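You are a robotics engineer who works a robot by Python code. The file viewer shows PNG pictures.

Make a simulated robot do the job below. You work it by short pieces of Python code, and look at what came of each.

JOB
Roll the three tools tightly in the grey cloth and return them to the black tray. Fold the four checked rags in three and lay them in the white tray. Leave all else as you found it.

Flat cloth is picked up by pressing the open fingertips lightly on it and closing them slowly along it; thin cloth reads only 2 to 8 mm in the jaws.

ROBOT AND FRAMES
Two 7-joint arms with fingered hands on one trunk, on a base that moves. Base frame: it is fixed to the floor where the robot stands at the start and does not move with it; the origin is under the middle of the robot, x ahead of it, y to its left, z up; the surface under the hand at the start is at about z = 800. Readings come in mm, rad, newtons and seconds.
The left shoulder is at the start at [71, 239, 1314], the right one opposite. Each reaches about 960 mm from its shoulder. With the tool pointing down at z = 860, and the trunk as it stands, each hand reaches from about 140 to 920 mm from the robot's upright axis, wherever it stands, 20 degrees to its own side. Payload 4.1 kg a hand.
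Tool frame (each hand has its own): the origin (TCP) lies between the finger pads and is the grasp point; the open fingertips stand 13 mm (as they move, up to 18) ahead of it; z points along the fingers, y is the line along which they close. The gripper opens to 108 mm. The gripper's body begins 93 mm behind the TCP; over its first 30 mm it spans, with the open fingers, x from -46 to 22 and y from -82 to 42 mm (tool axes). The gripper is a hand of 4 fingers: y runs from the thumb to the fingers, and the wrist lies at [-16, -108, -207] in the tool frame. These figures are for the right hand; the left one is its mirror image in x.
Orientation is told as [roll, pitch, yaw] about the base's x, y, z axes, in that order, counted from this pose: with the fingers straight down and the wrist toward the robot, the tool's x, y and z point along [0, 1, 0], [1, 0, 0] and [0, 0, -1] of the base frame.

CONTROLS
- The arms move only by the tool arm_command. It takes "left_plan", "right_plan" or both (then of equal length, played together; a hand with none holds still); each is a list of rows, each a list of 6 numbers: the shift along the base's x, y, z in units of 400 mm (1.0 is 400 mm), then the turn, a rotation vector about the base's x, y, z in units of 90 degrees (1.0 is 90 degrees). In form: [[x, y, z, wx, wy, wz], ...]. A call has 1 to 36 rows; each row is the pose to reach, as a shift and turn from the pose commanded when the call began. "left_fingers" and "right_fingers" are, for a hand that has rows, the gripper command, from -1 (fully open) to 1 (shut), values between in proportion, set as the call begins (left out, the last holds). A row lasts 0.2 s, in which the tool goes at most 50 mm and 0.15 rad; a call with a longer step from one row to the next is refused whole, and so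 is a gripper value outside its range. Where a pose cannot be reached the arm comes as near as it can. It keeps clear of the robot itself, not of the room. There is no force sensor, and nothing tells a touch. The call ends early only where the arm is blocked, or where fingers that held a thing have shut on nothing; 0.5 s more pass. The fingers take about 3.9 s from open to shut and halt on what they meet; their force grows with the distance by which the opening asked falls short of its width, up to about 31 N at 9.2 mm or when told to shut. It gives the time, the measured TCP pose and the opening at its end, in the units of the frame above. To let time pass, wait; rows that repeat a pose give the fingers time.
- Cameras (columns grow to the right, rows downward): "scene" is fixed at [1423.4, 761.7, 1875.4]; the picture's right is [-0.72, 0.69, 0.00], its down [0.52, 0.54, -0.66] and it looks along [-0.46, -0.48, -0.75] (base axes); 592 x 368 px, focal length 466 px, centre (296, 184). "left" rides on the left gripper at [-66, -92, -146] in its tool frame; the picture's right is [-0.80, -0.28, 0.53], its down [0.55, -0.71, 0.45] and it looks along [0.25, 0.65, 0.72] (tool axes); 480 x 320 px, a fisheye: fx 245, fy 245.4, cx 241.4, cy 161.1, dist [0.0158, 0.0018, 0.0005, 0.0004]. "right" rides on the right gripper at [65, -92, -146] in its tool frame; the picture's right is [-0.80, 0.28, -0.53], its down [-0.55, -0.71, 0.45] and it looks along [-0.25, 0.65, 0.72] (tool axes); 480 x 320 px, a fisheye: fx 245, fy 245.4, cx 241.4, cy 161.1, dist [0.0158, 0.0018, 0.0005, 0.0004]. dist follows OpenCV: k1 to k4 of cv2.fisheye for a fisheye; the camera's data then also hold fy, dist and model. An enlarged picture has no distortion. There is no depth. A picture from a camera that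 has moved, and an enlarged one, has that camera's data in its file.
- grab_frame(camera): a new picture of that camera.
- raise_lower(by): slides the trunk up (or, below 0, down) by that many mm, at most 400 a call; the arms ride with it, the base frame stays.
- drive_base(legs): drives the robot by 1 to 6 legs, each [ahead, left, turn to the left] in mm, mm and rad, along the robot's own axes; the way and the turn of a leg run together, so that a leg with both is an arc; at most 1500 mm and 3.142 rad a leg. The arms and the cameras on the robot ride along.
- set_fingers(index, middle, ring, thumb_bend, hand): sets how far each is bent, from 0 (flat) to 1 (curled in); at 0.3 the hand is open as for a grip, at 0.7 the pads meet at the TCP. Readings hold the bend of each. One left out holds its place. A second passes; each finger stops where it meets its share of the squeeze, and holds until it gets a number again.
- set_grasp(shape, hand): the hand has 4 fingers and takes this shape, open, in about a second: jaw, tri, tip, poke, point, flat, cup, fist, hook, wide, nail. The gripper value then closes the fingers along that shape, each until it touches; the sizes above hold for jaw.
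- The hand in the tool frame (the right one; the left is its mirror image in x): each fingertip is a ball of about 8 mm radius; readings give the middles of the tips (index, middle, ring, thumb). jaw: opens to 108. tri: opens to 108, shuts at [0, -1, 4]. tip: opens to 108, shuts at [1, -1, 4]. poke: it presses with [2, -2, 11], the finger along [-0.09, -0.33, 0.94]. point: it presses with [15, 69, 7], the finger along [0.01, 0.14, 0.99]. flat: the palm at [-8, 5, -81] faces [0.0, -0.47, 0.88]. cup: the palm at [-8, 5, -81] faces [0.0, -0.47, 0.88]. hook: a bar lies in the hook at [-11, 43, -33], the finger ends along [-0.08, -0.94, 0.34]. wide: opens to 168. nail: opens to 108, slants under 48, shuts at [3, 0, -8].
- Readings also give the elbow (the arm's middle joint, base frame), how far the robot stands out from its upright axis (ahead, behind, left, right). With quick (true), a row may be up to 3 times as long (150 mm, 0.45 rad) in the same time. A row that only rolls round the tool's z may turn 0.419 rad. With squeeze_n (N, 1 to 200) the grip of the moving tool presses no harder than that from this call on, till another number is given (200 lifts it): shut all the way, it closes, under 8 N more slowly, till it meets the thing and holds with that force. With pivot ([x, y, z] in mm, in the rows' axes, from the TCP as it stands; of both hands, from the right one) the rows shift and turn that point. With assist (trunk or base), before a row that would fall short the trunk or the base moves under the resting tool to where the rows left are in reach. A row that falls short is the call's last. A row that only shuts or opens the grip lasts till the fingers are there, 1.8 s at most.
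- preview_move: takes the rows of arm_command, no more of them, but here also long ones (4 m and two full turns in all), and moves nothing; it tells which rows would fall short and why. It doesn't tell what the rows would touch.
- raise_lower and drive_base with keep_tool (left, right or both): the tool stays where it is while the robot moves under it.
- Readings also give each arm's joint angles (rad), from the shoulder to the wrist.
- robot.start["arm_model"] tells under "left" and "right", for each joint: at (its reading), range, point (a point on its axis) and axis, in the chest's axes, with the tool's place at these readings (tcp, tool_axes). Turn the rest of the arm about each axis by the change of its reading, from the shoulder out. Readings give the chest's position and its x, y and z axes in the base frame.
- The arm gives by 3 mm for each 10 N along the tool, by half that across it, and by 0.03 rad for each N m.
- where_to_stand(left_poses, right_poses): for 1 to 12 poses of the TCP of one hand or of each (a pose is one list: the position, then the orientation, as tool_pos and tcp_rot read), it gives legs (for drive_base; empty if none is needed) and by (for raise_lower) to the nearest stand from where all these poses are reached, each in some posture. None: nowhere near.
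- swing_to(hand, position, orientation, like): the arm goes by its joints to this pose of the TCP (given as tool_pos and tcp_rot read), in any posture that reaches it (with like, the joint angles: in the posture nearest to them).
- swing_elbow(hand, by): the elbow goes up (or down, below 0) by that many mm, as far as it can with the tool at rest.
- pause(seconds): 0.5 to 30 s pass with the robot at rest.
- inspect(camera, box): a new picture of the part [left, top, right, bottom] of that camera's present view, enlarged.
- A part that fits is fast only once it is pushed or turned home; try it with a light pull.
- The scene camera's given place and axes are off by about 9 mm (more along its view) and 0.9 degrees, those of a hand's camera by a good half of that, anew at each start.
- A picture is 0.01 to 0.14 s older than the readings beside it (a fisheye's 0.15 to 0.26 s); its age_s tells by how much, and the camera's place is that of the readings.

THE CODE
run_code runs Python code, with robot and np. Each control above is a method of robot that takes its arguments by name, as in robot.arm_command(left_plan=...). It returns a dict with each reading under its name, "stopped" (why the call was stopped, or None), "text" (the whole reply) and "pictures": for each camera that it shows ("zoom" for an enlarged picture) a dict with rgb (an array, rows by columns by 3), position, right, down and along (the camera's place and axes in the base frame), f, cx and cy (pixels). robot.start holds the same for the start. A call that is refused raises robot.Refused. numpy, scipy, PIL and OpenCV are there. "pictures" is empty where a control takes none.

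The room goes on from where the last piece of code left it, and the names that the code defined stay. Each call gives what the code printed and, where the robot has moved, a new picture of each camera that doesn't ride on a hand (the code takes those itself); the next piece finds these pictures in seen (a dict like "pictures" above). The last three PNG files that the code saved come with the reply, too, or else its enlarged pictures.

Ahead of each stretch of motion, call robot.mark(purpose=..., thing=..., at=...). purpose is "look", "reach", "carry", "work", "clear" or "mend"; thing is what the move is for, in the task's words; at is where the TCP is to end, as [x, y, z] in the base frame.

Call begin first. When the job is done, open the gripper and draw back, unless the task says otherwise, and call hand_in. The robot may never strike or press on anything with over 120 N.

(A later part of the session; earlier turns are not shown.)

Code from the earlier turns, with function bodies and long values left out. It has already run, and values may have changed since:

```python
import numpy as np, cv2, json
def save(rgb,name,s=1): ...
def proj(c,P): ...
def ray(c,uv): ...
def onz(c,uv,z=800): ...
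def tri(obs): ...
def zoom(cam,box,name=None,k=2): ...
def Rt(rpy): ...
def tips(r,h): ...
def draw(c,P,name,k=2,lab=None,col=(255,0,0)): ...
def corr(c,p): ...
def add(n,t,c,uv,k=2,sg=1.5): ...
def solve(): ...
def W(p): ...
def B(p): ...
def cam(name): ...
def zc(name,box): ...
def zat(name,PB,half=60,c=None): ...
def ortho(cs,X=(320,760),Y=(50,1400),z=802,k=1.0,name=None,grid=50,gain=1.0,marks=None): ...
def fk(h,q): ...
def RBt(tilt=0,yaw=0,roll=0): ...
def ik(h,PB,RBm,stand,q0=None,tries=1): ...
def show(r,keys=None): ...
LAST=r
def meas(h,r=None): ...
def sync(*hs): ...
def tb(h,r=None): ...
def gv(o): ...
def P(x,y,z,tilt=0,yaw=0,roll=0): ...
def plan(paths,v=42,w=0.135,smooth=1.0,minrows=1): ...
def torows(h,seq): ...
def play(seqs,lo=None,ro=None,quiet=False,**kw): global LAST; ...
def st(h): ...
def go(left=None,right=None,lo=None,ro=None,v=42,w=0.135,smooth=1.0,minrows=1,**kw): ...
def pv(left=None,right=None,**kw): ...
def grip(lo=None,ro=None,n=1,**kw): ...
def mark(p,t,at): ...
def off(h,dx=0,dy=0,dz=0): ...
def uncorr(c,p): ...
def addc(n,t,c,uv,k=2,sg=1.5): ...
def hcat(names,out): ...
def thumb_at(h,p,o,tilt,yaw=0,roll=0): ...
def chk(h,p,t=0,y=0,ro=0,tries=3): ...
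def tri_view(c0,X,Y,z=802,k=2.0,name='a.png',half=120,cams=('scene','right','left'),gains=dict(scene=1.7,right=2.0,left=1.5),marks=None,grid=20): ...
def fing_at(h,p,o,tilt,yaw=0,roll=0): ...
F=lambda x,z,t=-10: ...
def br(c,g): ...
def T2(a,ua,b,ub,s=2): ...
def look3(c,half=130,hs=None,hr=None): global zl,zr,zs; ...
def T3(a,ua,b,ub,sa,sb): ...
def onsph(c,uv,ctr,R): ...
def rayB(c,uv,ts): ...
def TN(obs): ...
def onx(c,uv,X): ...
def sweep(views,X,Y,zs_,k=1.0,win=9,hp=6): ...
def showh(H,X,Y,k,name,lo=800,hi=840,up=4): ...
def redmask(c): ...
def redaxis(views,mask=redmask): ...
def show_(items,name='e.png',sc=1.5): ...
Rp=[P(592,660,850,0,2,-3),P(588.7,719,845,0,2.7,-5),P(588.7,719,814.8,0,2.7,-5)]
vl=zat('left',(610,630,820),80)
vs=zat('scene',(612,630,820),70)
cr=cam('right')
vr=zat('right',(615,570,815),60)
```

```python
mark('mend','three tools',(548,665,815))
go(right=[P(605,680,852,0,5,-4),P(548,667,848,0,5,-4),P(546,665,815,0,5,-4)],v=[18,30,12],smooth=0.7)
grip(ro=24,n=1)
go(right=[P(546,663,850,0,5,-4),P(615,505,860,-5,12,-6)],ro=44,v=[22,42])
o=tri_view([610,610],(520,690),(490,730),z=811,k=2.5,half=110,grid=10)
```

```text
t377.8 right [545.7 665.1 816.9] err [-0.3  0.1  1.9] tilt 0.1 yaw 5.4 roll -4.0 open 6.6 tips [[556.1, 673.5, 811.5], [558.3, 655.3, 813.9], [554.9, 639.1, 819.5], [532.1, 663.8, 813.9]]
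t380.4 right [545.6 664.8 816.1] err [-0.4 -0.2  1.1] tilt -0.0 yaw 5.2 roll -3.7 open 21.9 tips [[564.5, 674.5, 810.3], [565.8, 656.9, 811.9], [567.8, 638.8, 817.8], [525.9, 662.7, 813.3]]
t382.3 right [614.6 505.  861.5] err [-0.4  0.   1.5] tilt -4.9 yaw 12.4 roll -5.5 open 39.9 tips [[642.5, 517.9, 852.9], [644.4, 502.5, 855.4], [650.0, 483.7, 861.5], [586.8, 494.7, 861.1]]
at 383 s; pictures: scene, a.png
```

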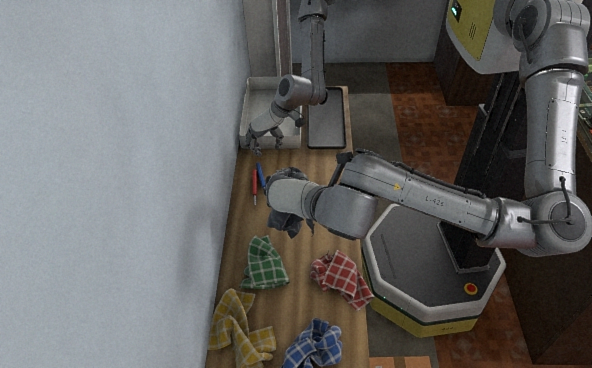

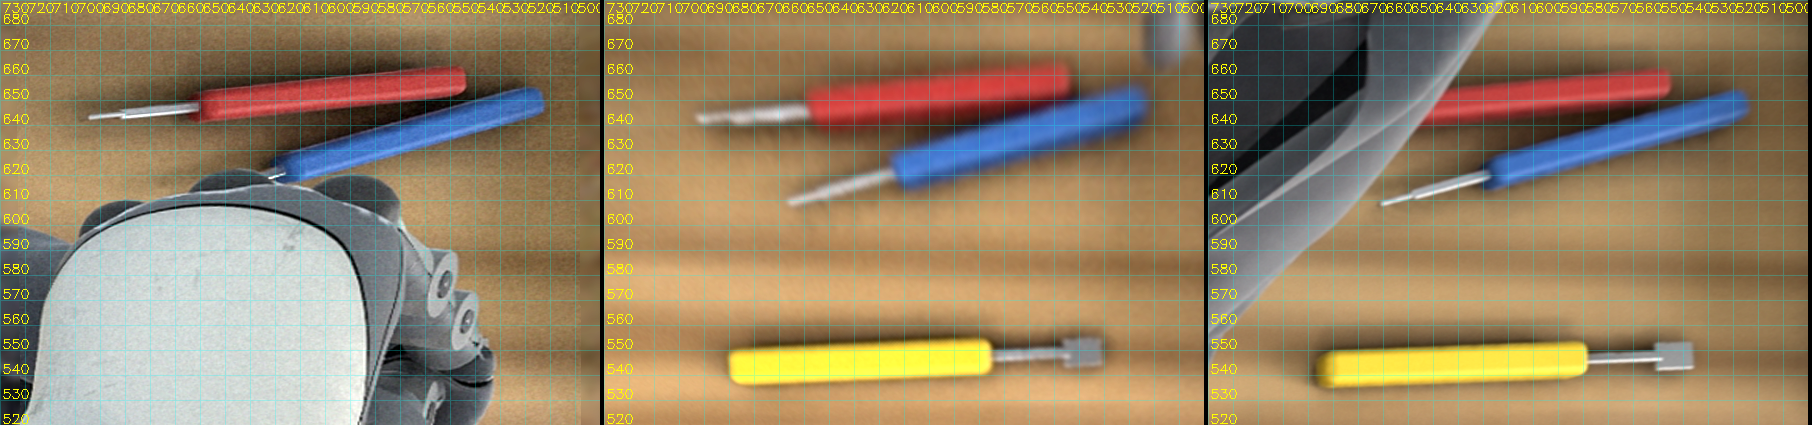

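```python
def tip_at(h,i,p,tilt,yaw,roll):
    m=RBt(tilt,yaw,roll); return (np.array(p,float)-m@np.array(LAST[h+'_fingertips'][i]),m)
a=[tip_at('right',0,(653,502,830),-5,5,-6),tip_at('right',0,(653,502,810.6),-5,5,-6),tip_at('right',0,(645,531.5,810.6),-5,5,-6),tip_at('right',0,(646,530,832),-5,5,-6),P(641,600,838,3,9,0)]
pv(right=a)
go(right=a,v=[22,12,12,18,35],smooth=0.4)
o=tri_view([635,610],(590,690),(510,720),z=811,k=2.8,half=100,grid=10)
```

```text
every row is in reach
right fingertips at the last pose, as now bent (base frame): [[907.0, -40.0, 836.0], [896.0, -53.0, 835.0], [885.0, -69.0, 840.0], [852.0, -14.0, 834.0]]
t385.4 right [641.4 600.3 839.3] err [0.4 0.3 1.3] tilt 3.0 yaw 9.3 roll 0.2 open 39.9 tips [[670.7, 612.3, 835.6], [671.6, 596.6, 836.3], [675.5, 577.0, 840.5], [613.4, 591.8, 834.5]]
at 386 s; pictures: scene, a.png
```

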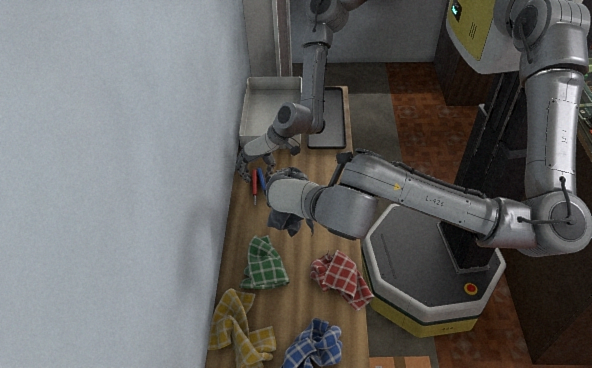

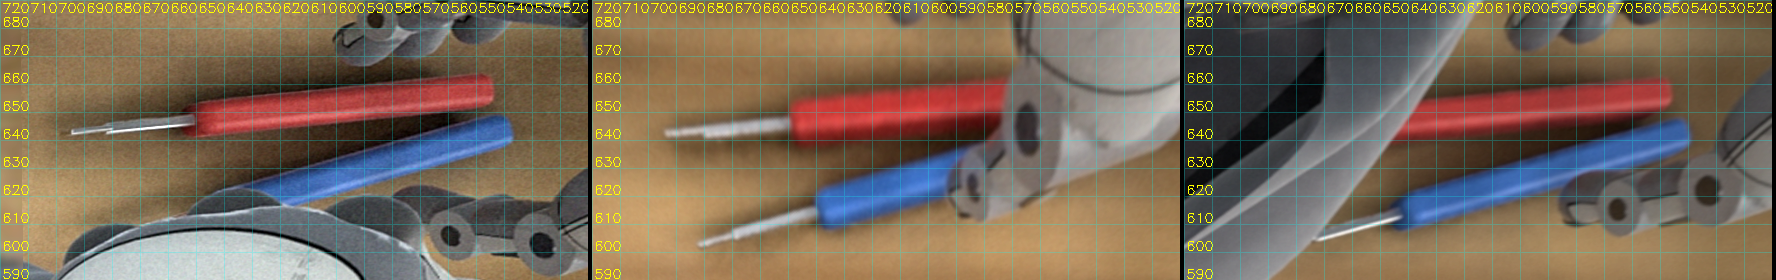

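```python
go(right=[P(639,600,814.2,1.5,9,0)],v=12)
grip(ro=10,n=1,squeeze_n=12)
go(right=[P(636,601,817,1,8,0),P(599,608,817,0.5,0,0),P(597,608,814.2,0.5,0,0)],v=[10,22,5],smooth=0.7)
o=tri_view([580,620],(525,640),(520,730),z=811,k=2.8,half=100,grid=10)
```

```text
t387.1 right [638.7 600.7 815.2] err [-0.3  0.7  1. ] tilt 1.8 yaw 9.2 roll 0.3 open 39.9 tips [[667.9, 612.6, 810.9], [668.8, 597.0, 811.6], [672.8, 577.3, 815.8], [610.6, 592.3, 811.0]]
t392.7 right [638.7 600.7 815.1] err [-0.3  0.7  0.9] tilt 1.8 yaw 9.2 roll 0.3 open 18.3 tips [[655.0, 612.1, 811.6], [656.9, 593.6, 811.5], [659.8, 576.8, 815.2], [621.4, 596.6, 811.0]]
t394.1 right [597.4 608.1 814.9] err [0.4 0.1 0.7] tilt 0.7 yaw 0.4 roll 0.4 open 18.0 tips [[615.1, 616.9, 811.1], [615.1, 599.2, 808.9], [614.6, 581.2, 814.6], [579.5, 606.7, 811.2]]
at 395 s; pictures: scene, a.png
```

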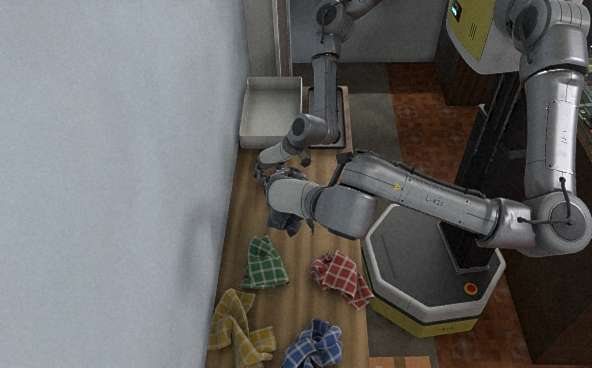

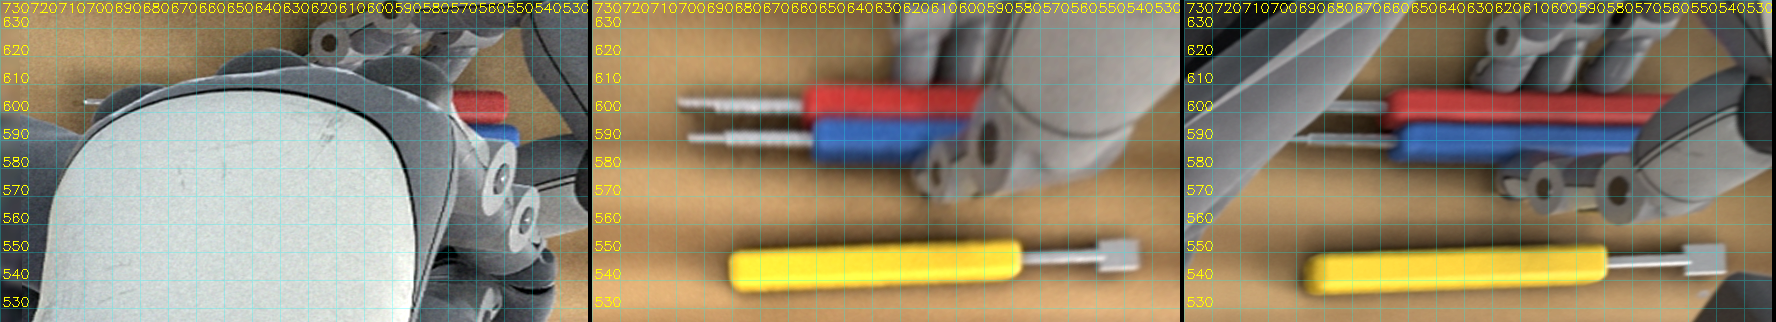

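```python
grip(ro=31,n=1)
go(right=[P(597,608,840,0,0),P(546,620,842,0,2.7),P(546,620,814,0,2.7)],v=[22,35,14],smooth=0.6)
grip(ro=0,n=1,squeeze_n=12)
go(right=[P(546,620,845,0,2.7),P(598,636,847,0,5),P(599.5,636,834,0,5.5)],v=[18,30,10],smooth=0.6)
vl=zat('left',(597,620,820),80); vr=zat('right',(597,640,820),75)
show_([(vl,1.7),(vr,2.0)])
o=tri_view([597,620],(565,630),(530,720),z=826,k=3.2,half=90,grid=10,cams=('right','left'))
```

```text
t398.5 right [597.1 608.3 815. ] err [0.1 0.3 0.8] tilt 0.7 yaw 0.4 roll 0.4 open 30.3 tips [[620.2, 617.5, 810.5], [620.7, 598.5, 810.0], [620.5, 581.6, 814.8], [573.0, 607.4, 812.0]]
t400.2 right [545.3 620.3 816.5] err [-0.7  0.3  2.5] tilt 0.1 yaw 3.0 roll 0.1 open 30.3 tips [[567.9, 630.5, 811.8], [568.4, 612.2, 812.3], [569.9, 594.7, 816.2], [521.3, 618.3, 813.8]]
t402.0 right [545.5 620.4 815.7] err [-0.5  0.4  1.7] tilt -0.1 yaw 3.0 roll 0.2 open 8.1 tips [[555.4, 629.5, 811.4], [555.8, 610.9, 811.4], [554.8, 593.5, 816.0], [529.1, 619.9, 812.2]]
t403.9 right [599.4 636.7 835.1] err [-0.1  0.7  1.1] tilt 0.2 yaw 5.7 roll 0.3 open 6.3 tips [[607.4, 646.4, 830.5], [610.3, 629.3, 830.7], [610.4, 609.0, 833.7], [583.1, 635.4, 831.5]]
at 404 s; pictures: scene, e.png, a.png
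```

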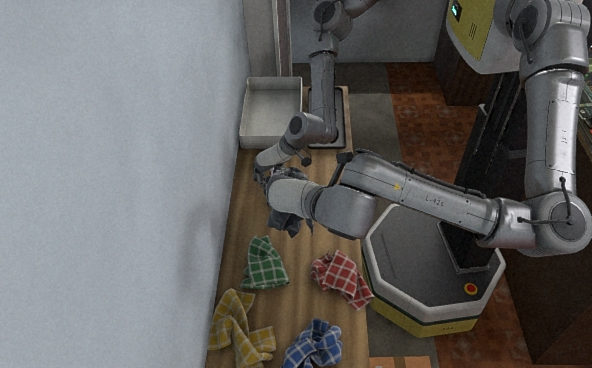

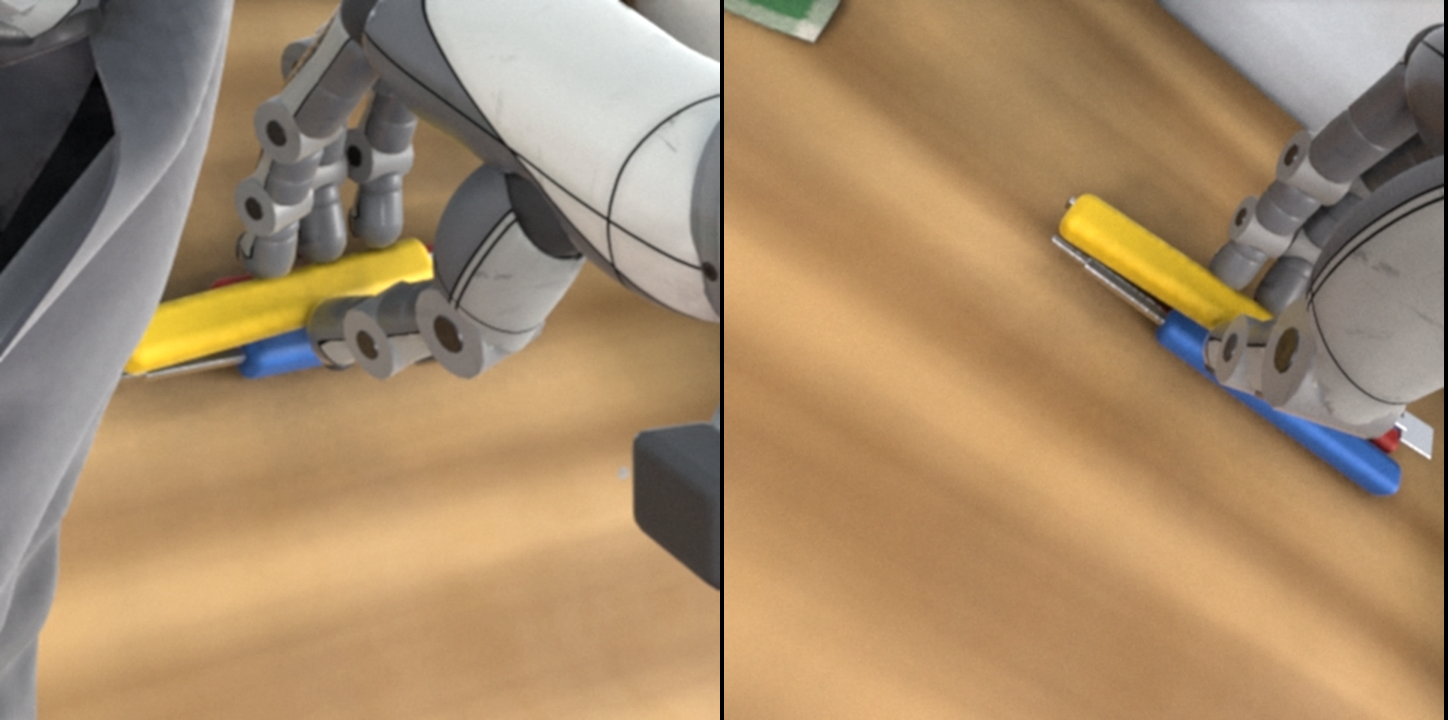

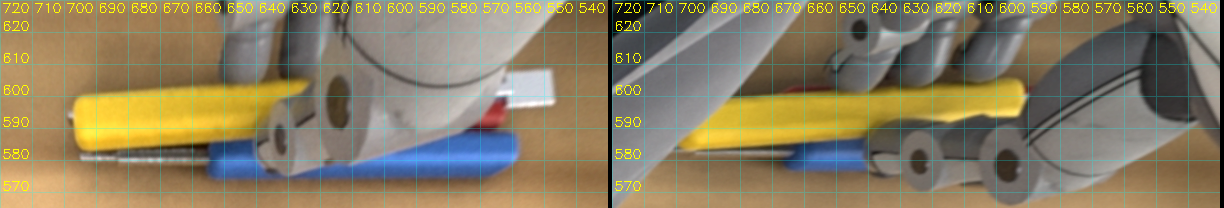

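```python
go(right=[P(601,636,832,0,0.5),P(601,636,828.4,0,0.5)],v=4,w=0.06)
grip(ro=28,n=1)
mark('mend','grey cloth',(545,660,945))
Lp=[P(525,885,1170,0,0,-55),P(535,850,1170,8,-15,-48),P(545,815,1170,15,-30,-42)]
Rp=[P(601,636,868,0,0.5,0),P(570,635,925,0,0,35),P(550,655,945,0,0,60)]
pv(left=Lp,right=Rp)
go(left=Lp,right=Rp,v=[18,30,30],smooth=2)
cr=cam('right'); save(br(cr,2.0),'b.png',2)
vr=zat('right',(545,800,950),85,cr); vs=zat('scene',(545,800,930),90); 
show_([(vr,2.6)],'e.png',2); show_([(vs,1.9)],'f.png',2)
```

```text
t405.4 right [600.8 636.3 829.7] err [-0.2  0.3  1.3] tilt -0.1 yaw 0.6 roll 0.2 open 7.2 tips [[608.3, 646.4, 826.2], [609.9, 626.0, 826.0], [609.3, 607.6, 828.3], [584.1, 635.4, 826.4]]
t407.1 right [600.9 636.4 828.9] err [-0.1  0.4  0.5] tilt -0.1 yaw 0.7 roll 0.2 open 29.1 tips [[622.4, 645.0, 824.6], [622.0, 627.5, 824.7], [622.8, 609.0, 827.6], [577.8, 635.3, 825.7]]
every row is in reach
left fingertips at the last pose, as now bent (base frame): [[953.0, 185.0, 1173.0], [967.0, 188.0, 1160.0], [983.0, 192.0, 1152.0], [956.0, 197.0, 1165.0]]
right fingertips at the last pose, as now bent (base frame): [[873.0, 64.0, 951.0], [866.0, 59.0, 936.0], [859.0, 50.0, 921.0], [837.0, 92.0, 943.0]]
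t410.1 left [ 545.5  815.4 1169.9] err [ 0.5  0.4 -0.1] tilt 14.6 yaw -29.6 roll -42.1 open 0.0 tips [[543.0, 804.9, 1172.7], [550.3, 817.5, 1159.8], [559.4, 831.4, 1151.7], [537.3, 815.6, 1164.1]]
t410.1 right [549.6 655.7 946.2] err [-0.4  0.7  1.2] tilt -0.0 yaw 0.2 roll 60.2 open 29.1 tips [[571.2, 663.6, 951.3], [570.6, 654.8, 936.2], [571.3, 643.1, 921.6], [526.5, 658.0, 943.9]]
at 411 s; pictures: scene, b.png, e.png, f.png
```

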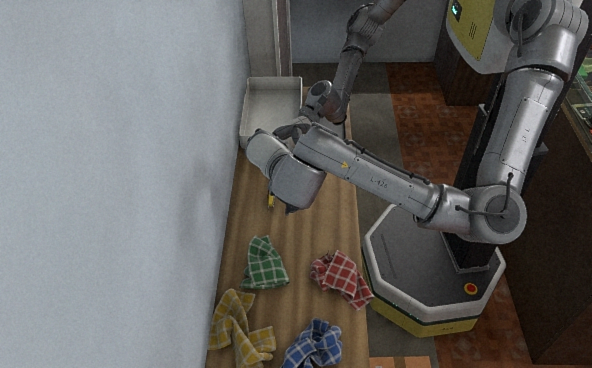

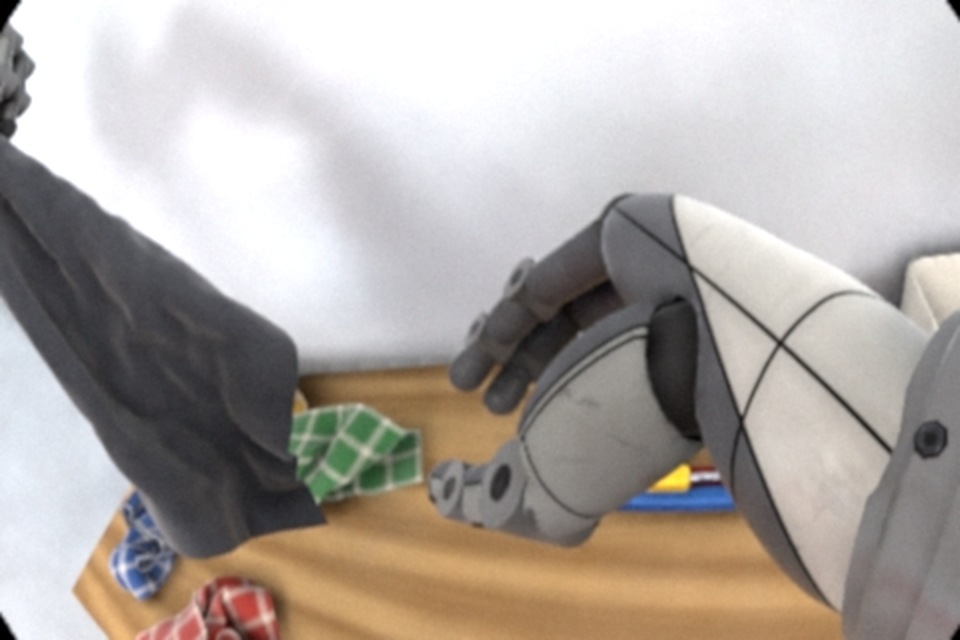

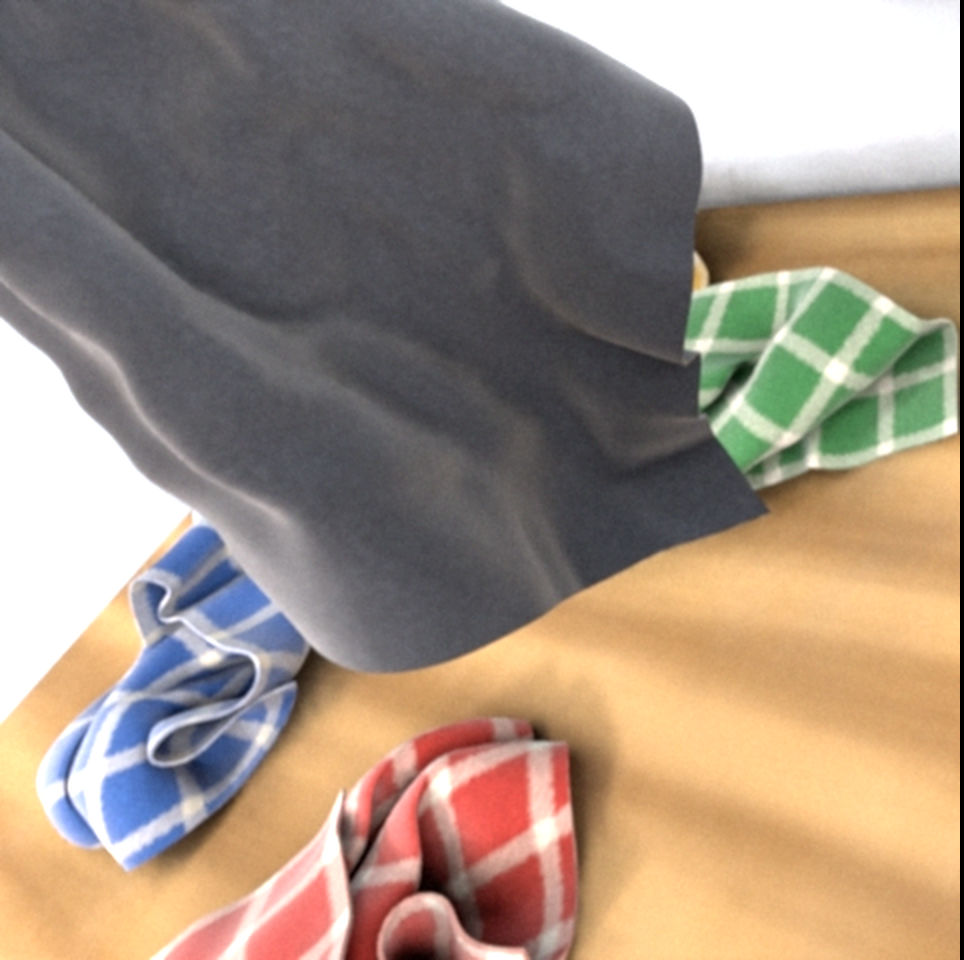

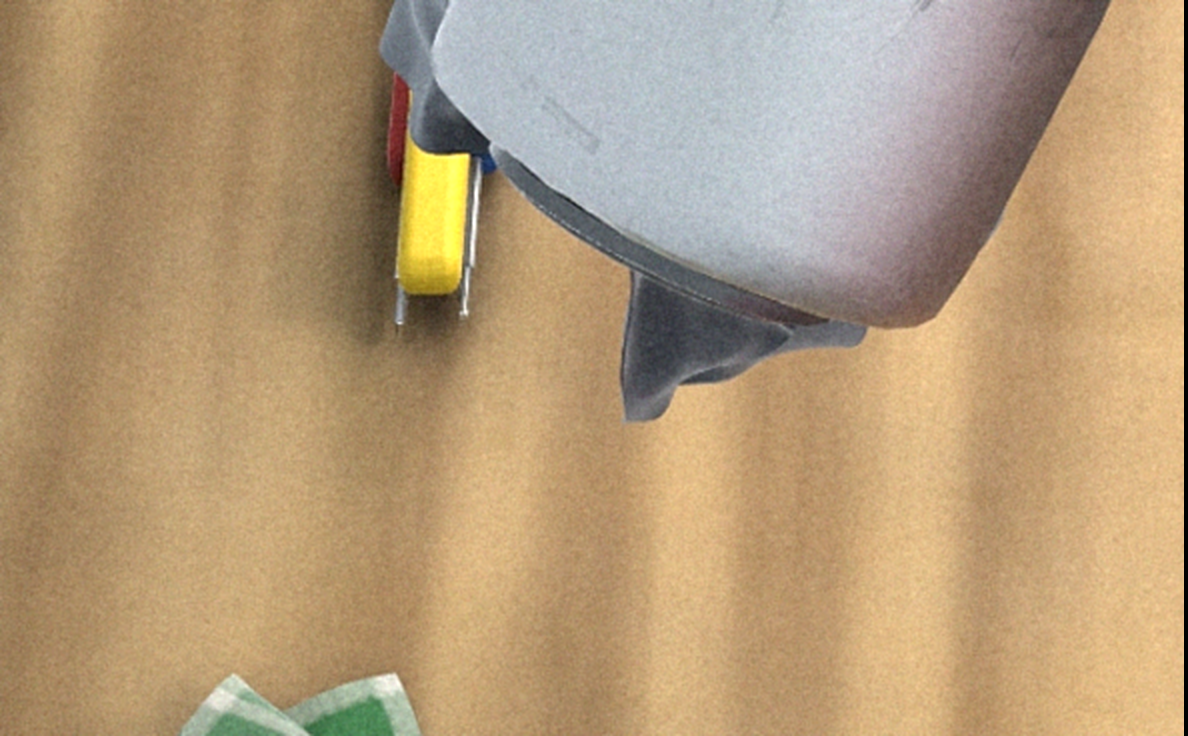

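```python
cl=cam('left'); vl=zat('left',(545,825,980),70,cl); vl2=zat('left',(545,825,1140),40,cl); vs=zat('scene',(575,800,960),60)
show_([(vl,1.9),(vl2,1.9)],'e.png',1.8); show_([(vs,1.9)],'f.png',2)
```

```text
at 414 s; pictures: e.png, f.png
```

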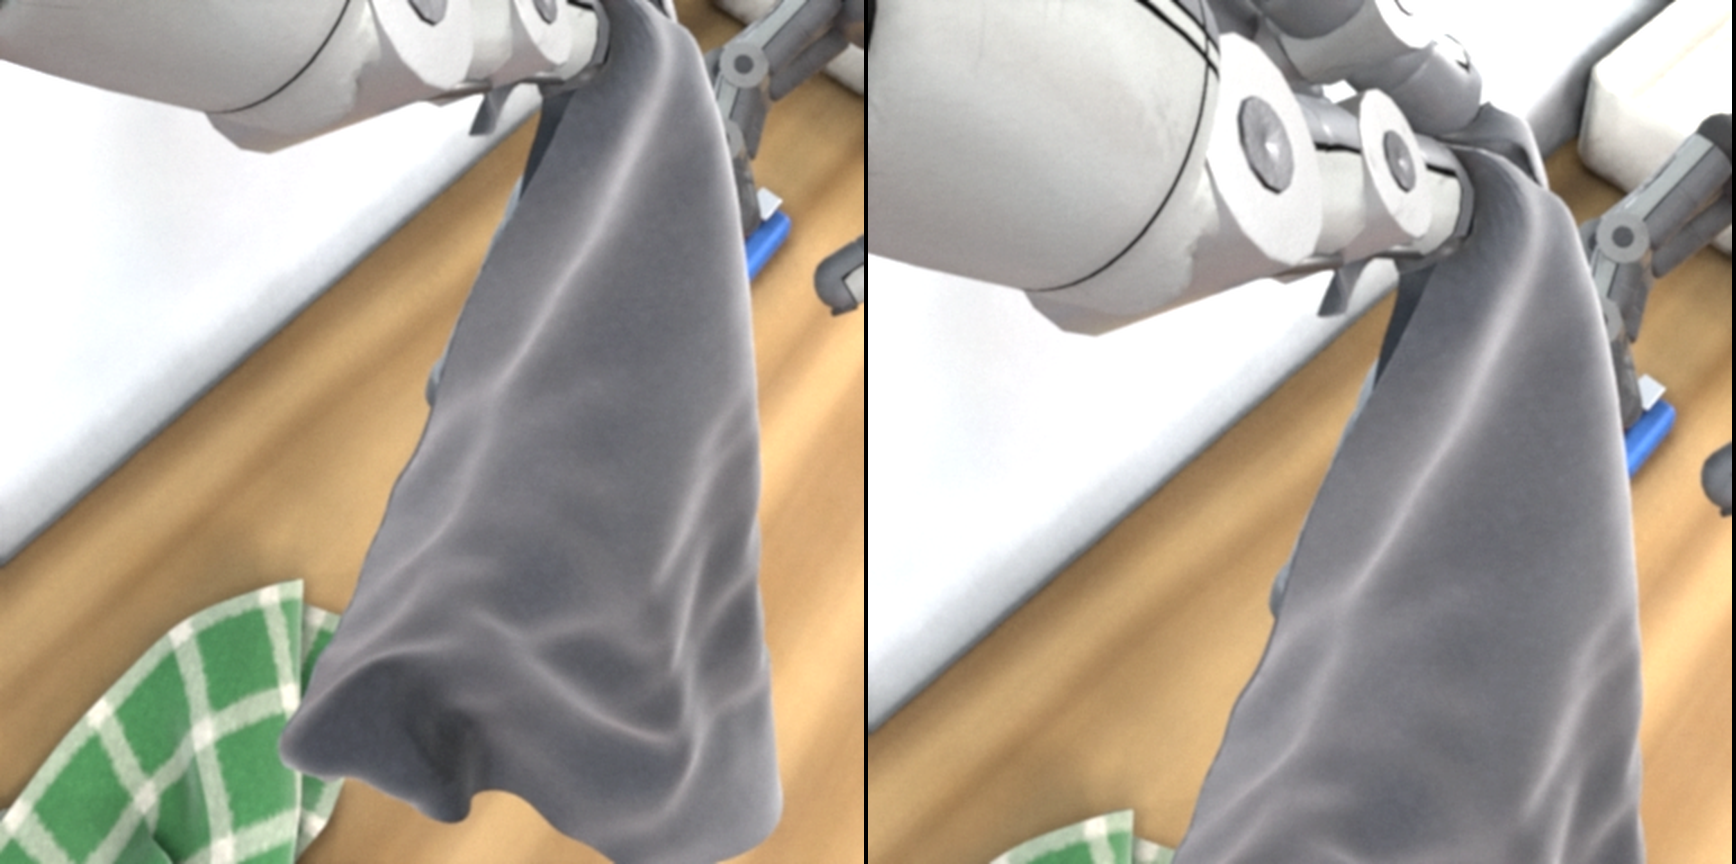

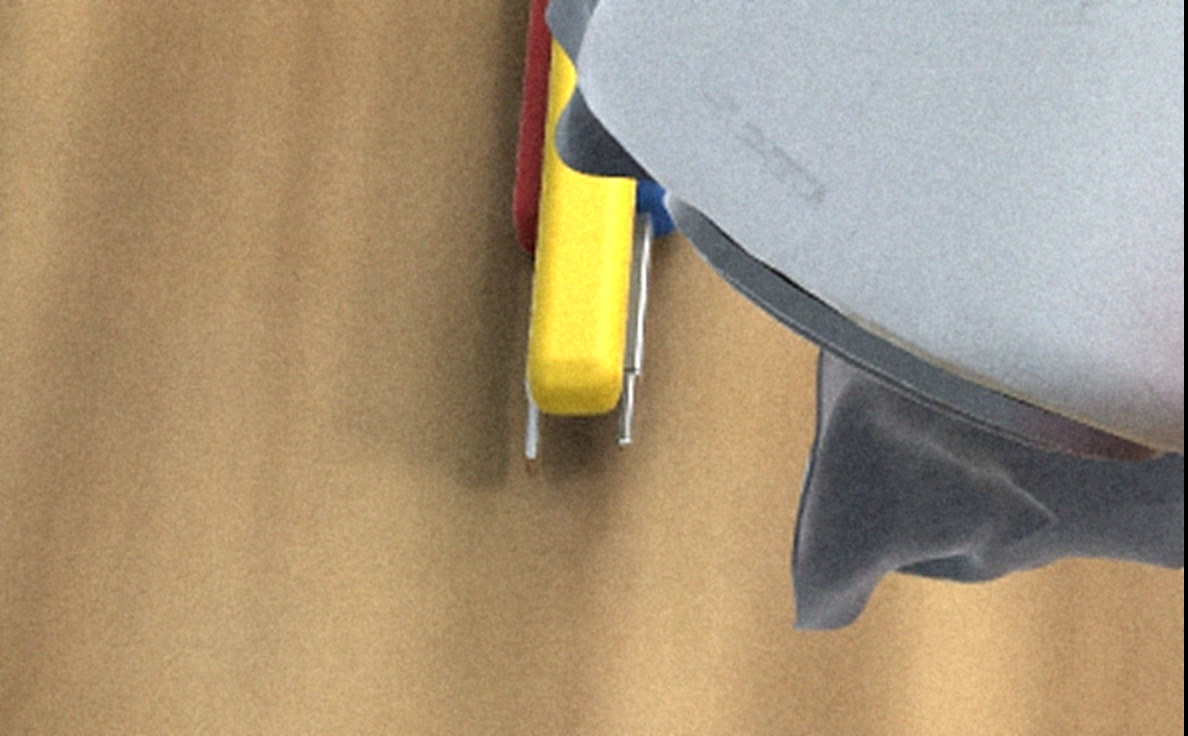

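```python
print([ (j['range']) for j in robot.start['arm_model']['left']['joints']] if 'joints' in robot.start['arm_model']['left'] else robot.start['arm_model']['left'])
print(T3(vl,(283,745),vs,(798,628),1.8,2))
print(LAST['left_joint angles'])
for p,t,y,ro in (((500,815,1170),35,-120,0),((480,815,1170),35,-150,0),((480,815,1170),30,-170,20),((480,815,1170),10,-180,45),((520,815,1170),15,30,-40),((520,815,1170),0,60,-45),((520,815,1170),0,90,-45),((520,815,1170),-20,120,-40)):
    chk('left',p,t,y,ro)
```

```text
{'at': [0.03822, 0.17226, -0.52866, 2.36789, -0.1775, -1.75772, 0.50597], 'range': [[-1.15192, 2.96706], [-0.40143, 2.56563], [-2.56563, 2.56563], [0.03491, 2.51327], [-2.86234, 2.86234], [-2.00713, 2.00713], [-3.00197, 3.00197]], 'point': [[66.6, 166.2, 0.4], [67.5, 239.8, 0.4], [72.1, 259.4, -112.7], [110.1, 289.2, -378.2], [190.8, 231.2, -330.6], [344.5, 181.3, -161.7], [377.7, 181.3, -205.5]], 'axis': [[0.0008, -0.9555, -0.2951], [0.9992, -0.0113, 0.039], [-0.0404, -0.1707, 0.9845], [-0.5078, -0.8451, -0.1673], [-0.5725, 0.4762, -0.6675], [-0.3861, -0.8747, -0.2929], [-0.6044, 0.0, 0.7967]], 'slides': [False, False, False, False, False, False, False], 'tcp': [453.4, 165.1, -368.3], 'tool_axes': [[0.0, 1.0, -0.0001], [1.0, 0.0, 0.0032], [0.0032, -0.0001, -1.0]]}
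(array([546.7, 868.2, 992.4]), 1.7)
[0.513, 0.897, -0.169, 1.709, 1.894, -1.23, -0.077]
   left (500, 815, 1170) 35 -120 0 [ 1.12  0.95 -1.    1.12  2.64 -1.87 -1.69] err 0.6 margin 0.13 elbow [ 284.  999. 1349.] wrist [ 617.  986. 1278.]
   left (480, 815, 1170) 35 -150 0 [ 1.54  0.82 -1.81  1.11  2.84 -1.99 -2.25] err 25.6 margin 0.02 elbow [ 349.  930. 1448.] wrist [ 646.  898. 1286.]
   left (480, 815, 1170) 30 -170 20 [ 1.61  0.81 -1.92  1.13  2.84 -1.99 -2.66] err 19.1 margin 0.02 elbow [ 351.  922. 1466.] wrist [ 644.  899. 1295.]
   left (480, 815, 1170) 10 -180 45 [ 1.29  1.01 -1.29  1.28  2.59 -1.96 -2.84] err 1.1 margin 0.04 elbow [ 290. 1001. 1402.] wrist [ 613.  949. 1307.]
   left (520, 815, 1170) 15 30 -40 [ 0.18  0.24  0.04  2.35  0.35 -1.39  0.79] err 0.3 margin 0.16 elbow [  99.  822. 1035.] wrist [ 324.  870. 1285.]
   left (520, 815, 1170) 0 60 -45 [ 0.31 -0.15  0.07  2.32 -0.25 -1.62  1.  ] err 0.2 margin 0.19 elbow [ 159.  678. 1041.] wrist [ 329.  800. 1305.]
   left (520, 815, 1170) 0 90 -45 [ 0.32 -0.03 -0.26  2.16 -0.74 -1.76  1.64] err 0.1 margin 0.25 elbow [ 160.  713. 1039.] wrist [ 362.  707. 1305.]
   left (520, 815, 1170) -20 120 -40 [ 0.53 -0.32  0.03  1.97 -0.97 -1.94  1.9 ] err 0.7 margin 0.07 elbow [ 224.  615. 1089.] wrist [ 420.  698. 1346.]
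at 414 s; pictures: none, as the robot has not moved
```

```python
Lp=[P(520,805,1170,35,-75,-15),P(500,800,1170,35,-112,0)]; Rp=[P(555,650,960,0,10,60),P(560,645,970,0,20,60)]
pv(left=Lp,right=Rp,w=0.09)
go(left=Lp,right=Rp,w=0.09,smooth=2.5)
cr=cam('right'); vr=zat('right',(510,780,960),75,cr); vs=zat('scene',(520,790,950),80); vl=zat('left',(510,790,980),80)
show_([(vr,2.6),(vl,1.9)],'e.png',1.8); show_([(vs,1.9)],'f.png',1.5)
```

```text
every row is in reach
left fingertips at the last pose, as now bent (base frame): [[910.0, 218.0, 1168.0], [920.0, 201.0, 1166.0], [931.0, 186.0, 1170.0], [923.0, 215.0, 1161.0]]
right fingertips at the last pose, as now bent (base frame): [[875.0, 58.0, 976.0], [871.0, 51.0, 961.0], [867.0, 39.0, 946.0], [832.0, 72.0, 968.0]]
t418.5 left [ 500.2  800.  1169.6] err [ 0.2  0.  -0.4] tilt 35.1 yaw -111.7 roll -0.2 open 0.0 tips [[489.6, 797.7, 1167.2], [508.4, 793.2, 1165.8], [526.4, 790.1, 1169.2], [501.3, 803.7, 1160.3]]
t418.5 right [559.7 645.2 970.8] err [-0.3  0.2  0.8] tilt -0.1 yaw 19.9 roll 60.2 open 29.1 tips [[577.4, 659.9, 975.8], [579.8, 651.4, 960.7], [584.3, 640.5, 946.1], [537.2, 639.5, 968.6]]
at 419 s; pictures: scene, e.png, f.png
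```

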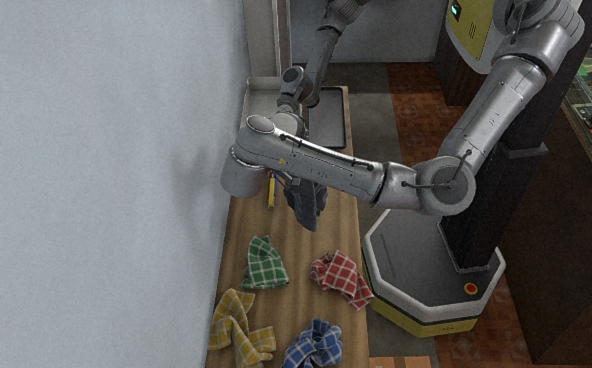

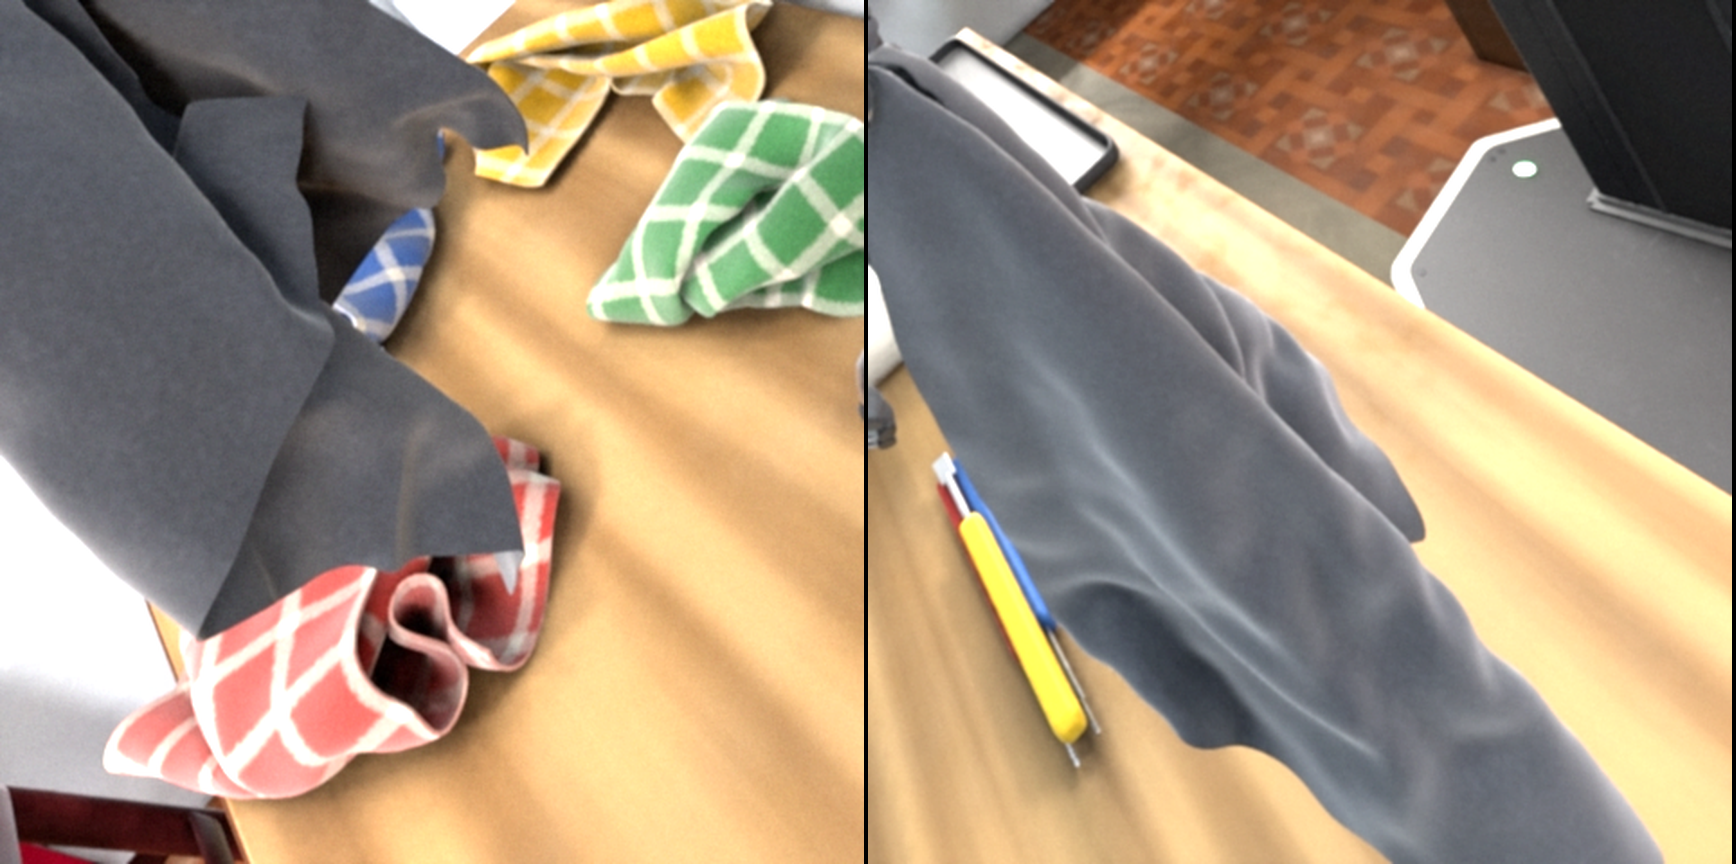

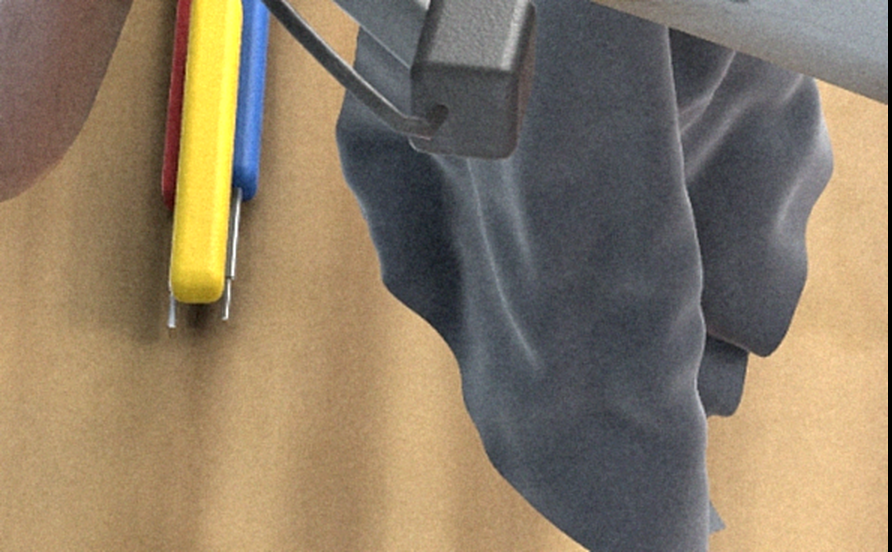

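```python
vr2=zat('right',(540,790,985),35); vs2=zat('scene',(540,800,985),35); vl2=zat('left',(540,790,985),40)
show_([(vr2,2.6),(vl2,1.9)],'e.png',1.8); show_([(vs2,1.9)],'f.png',2)
print(T3(vr,(527,152),vs,(338,130),1.8,1.5),T3(vr,(500,85),vs,(338,130),1.8,1.5),T3(vr,(440,190),vs,(385,283),1.8,1.5))
print(B(vr['position']),rayB(vr,np.array((527,152))/1.8,(240,260,280,300)))
```

```text
(array([542.9, 770.5, 974. ]), 4.9) (array([546.2, 779.9, 985.9]), 0.5) (array([528.5, 808.1, 964.6]), 7.1)
[ 508.93  525.56 1098.03] [[534.2, 738.3, 989.8], [536.3, 756.0, 980.8], [538.4, 773.7, 971.8], [540.5, 791.5, 962.8]]
at 419 s; pictures: e.png, f.png
```

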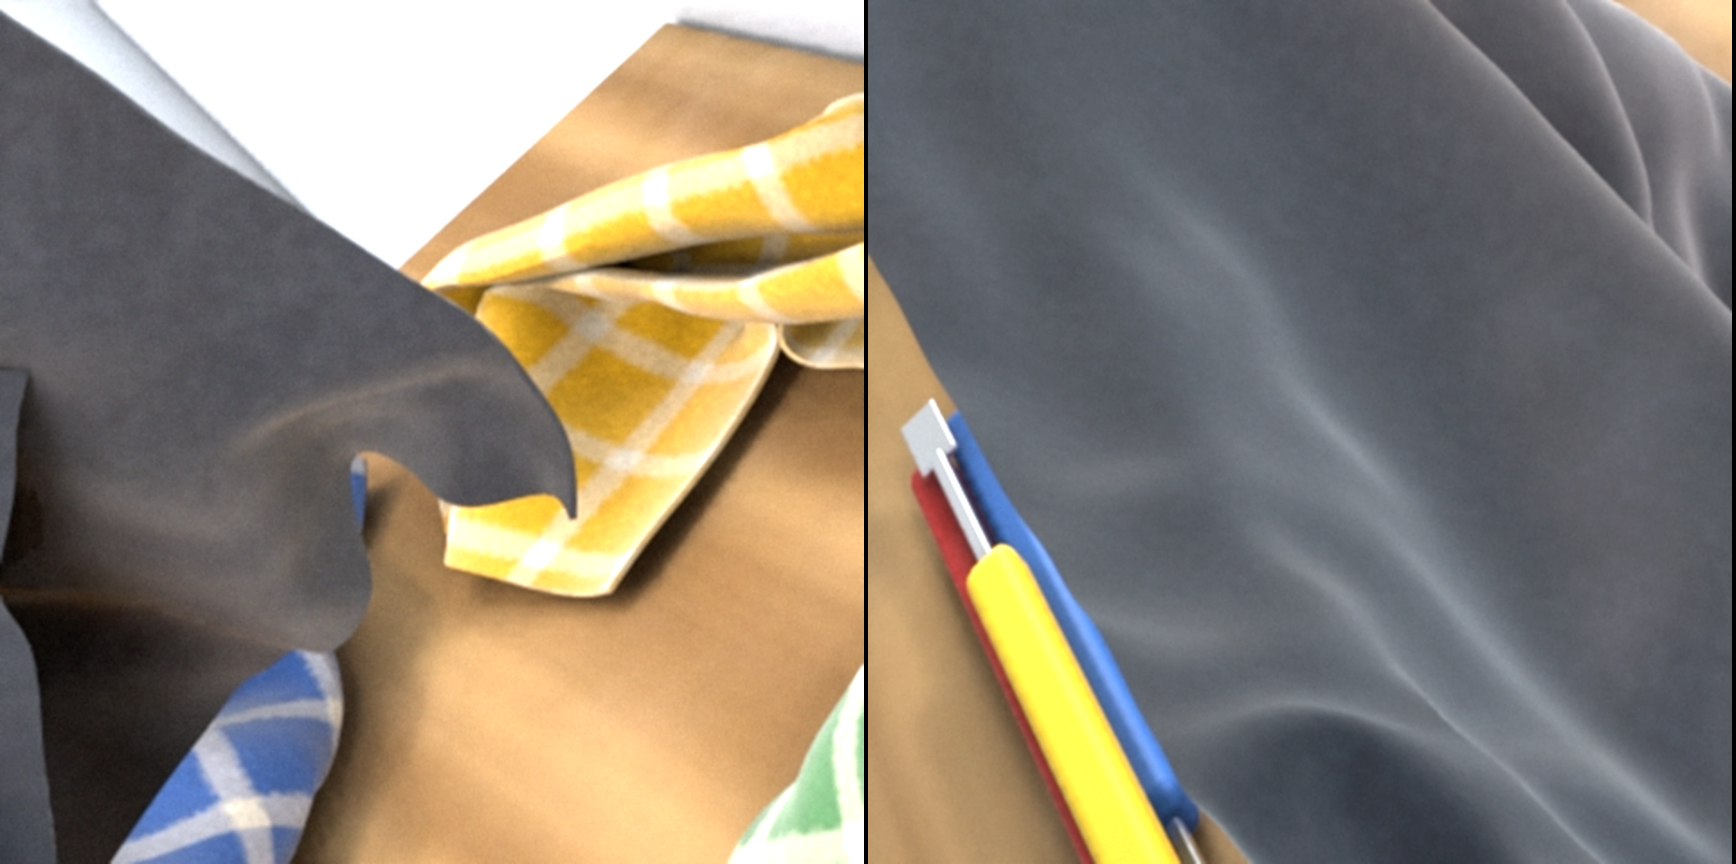

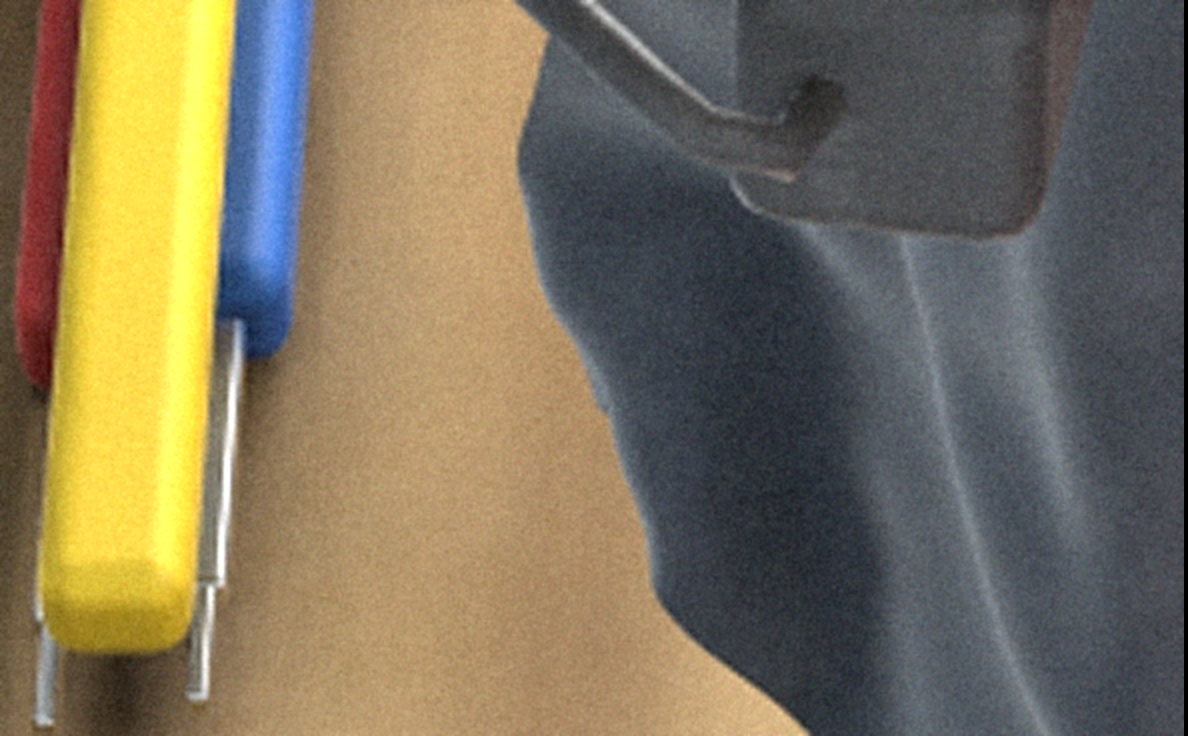

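```python
path=[P(560,750,992,0,35,55)]; pv(right=path+[P(536,784,985,0,35,55)])
go(right=path,ro=32,v=30)
vr3=zat('right',(538,783,980),32)
show_([(vr2,2.6),(vr3,2.6)],'e.png',1.8)
```

```text
every row is in reach
right fingertips at the last pose, as now bent (base frame): [[956.0, 180.0, 990.0], [954.0, 170.0, 976.0], [953.0, 157.0, 962.0], [911.0, 182.0, 983.0]]
t420.2 right [560.3 750.1 993.2] err [0.3 0.1 1.2] tilt 0.1 yaw 35.1 roll 55.4 open 32.4 tips [[575.0, 770.0, 997.8], [579.8, 761.7, 983.6], [588.4, 751.6, 969.4], [538.9, 736.2, 990.2]]
at 420 s; pictures: scene, e.png
```

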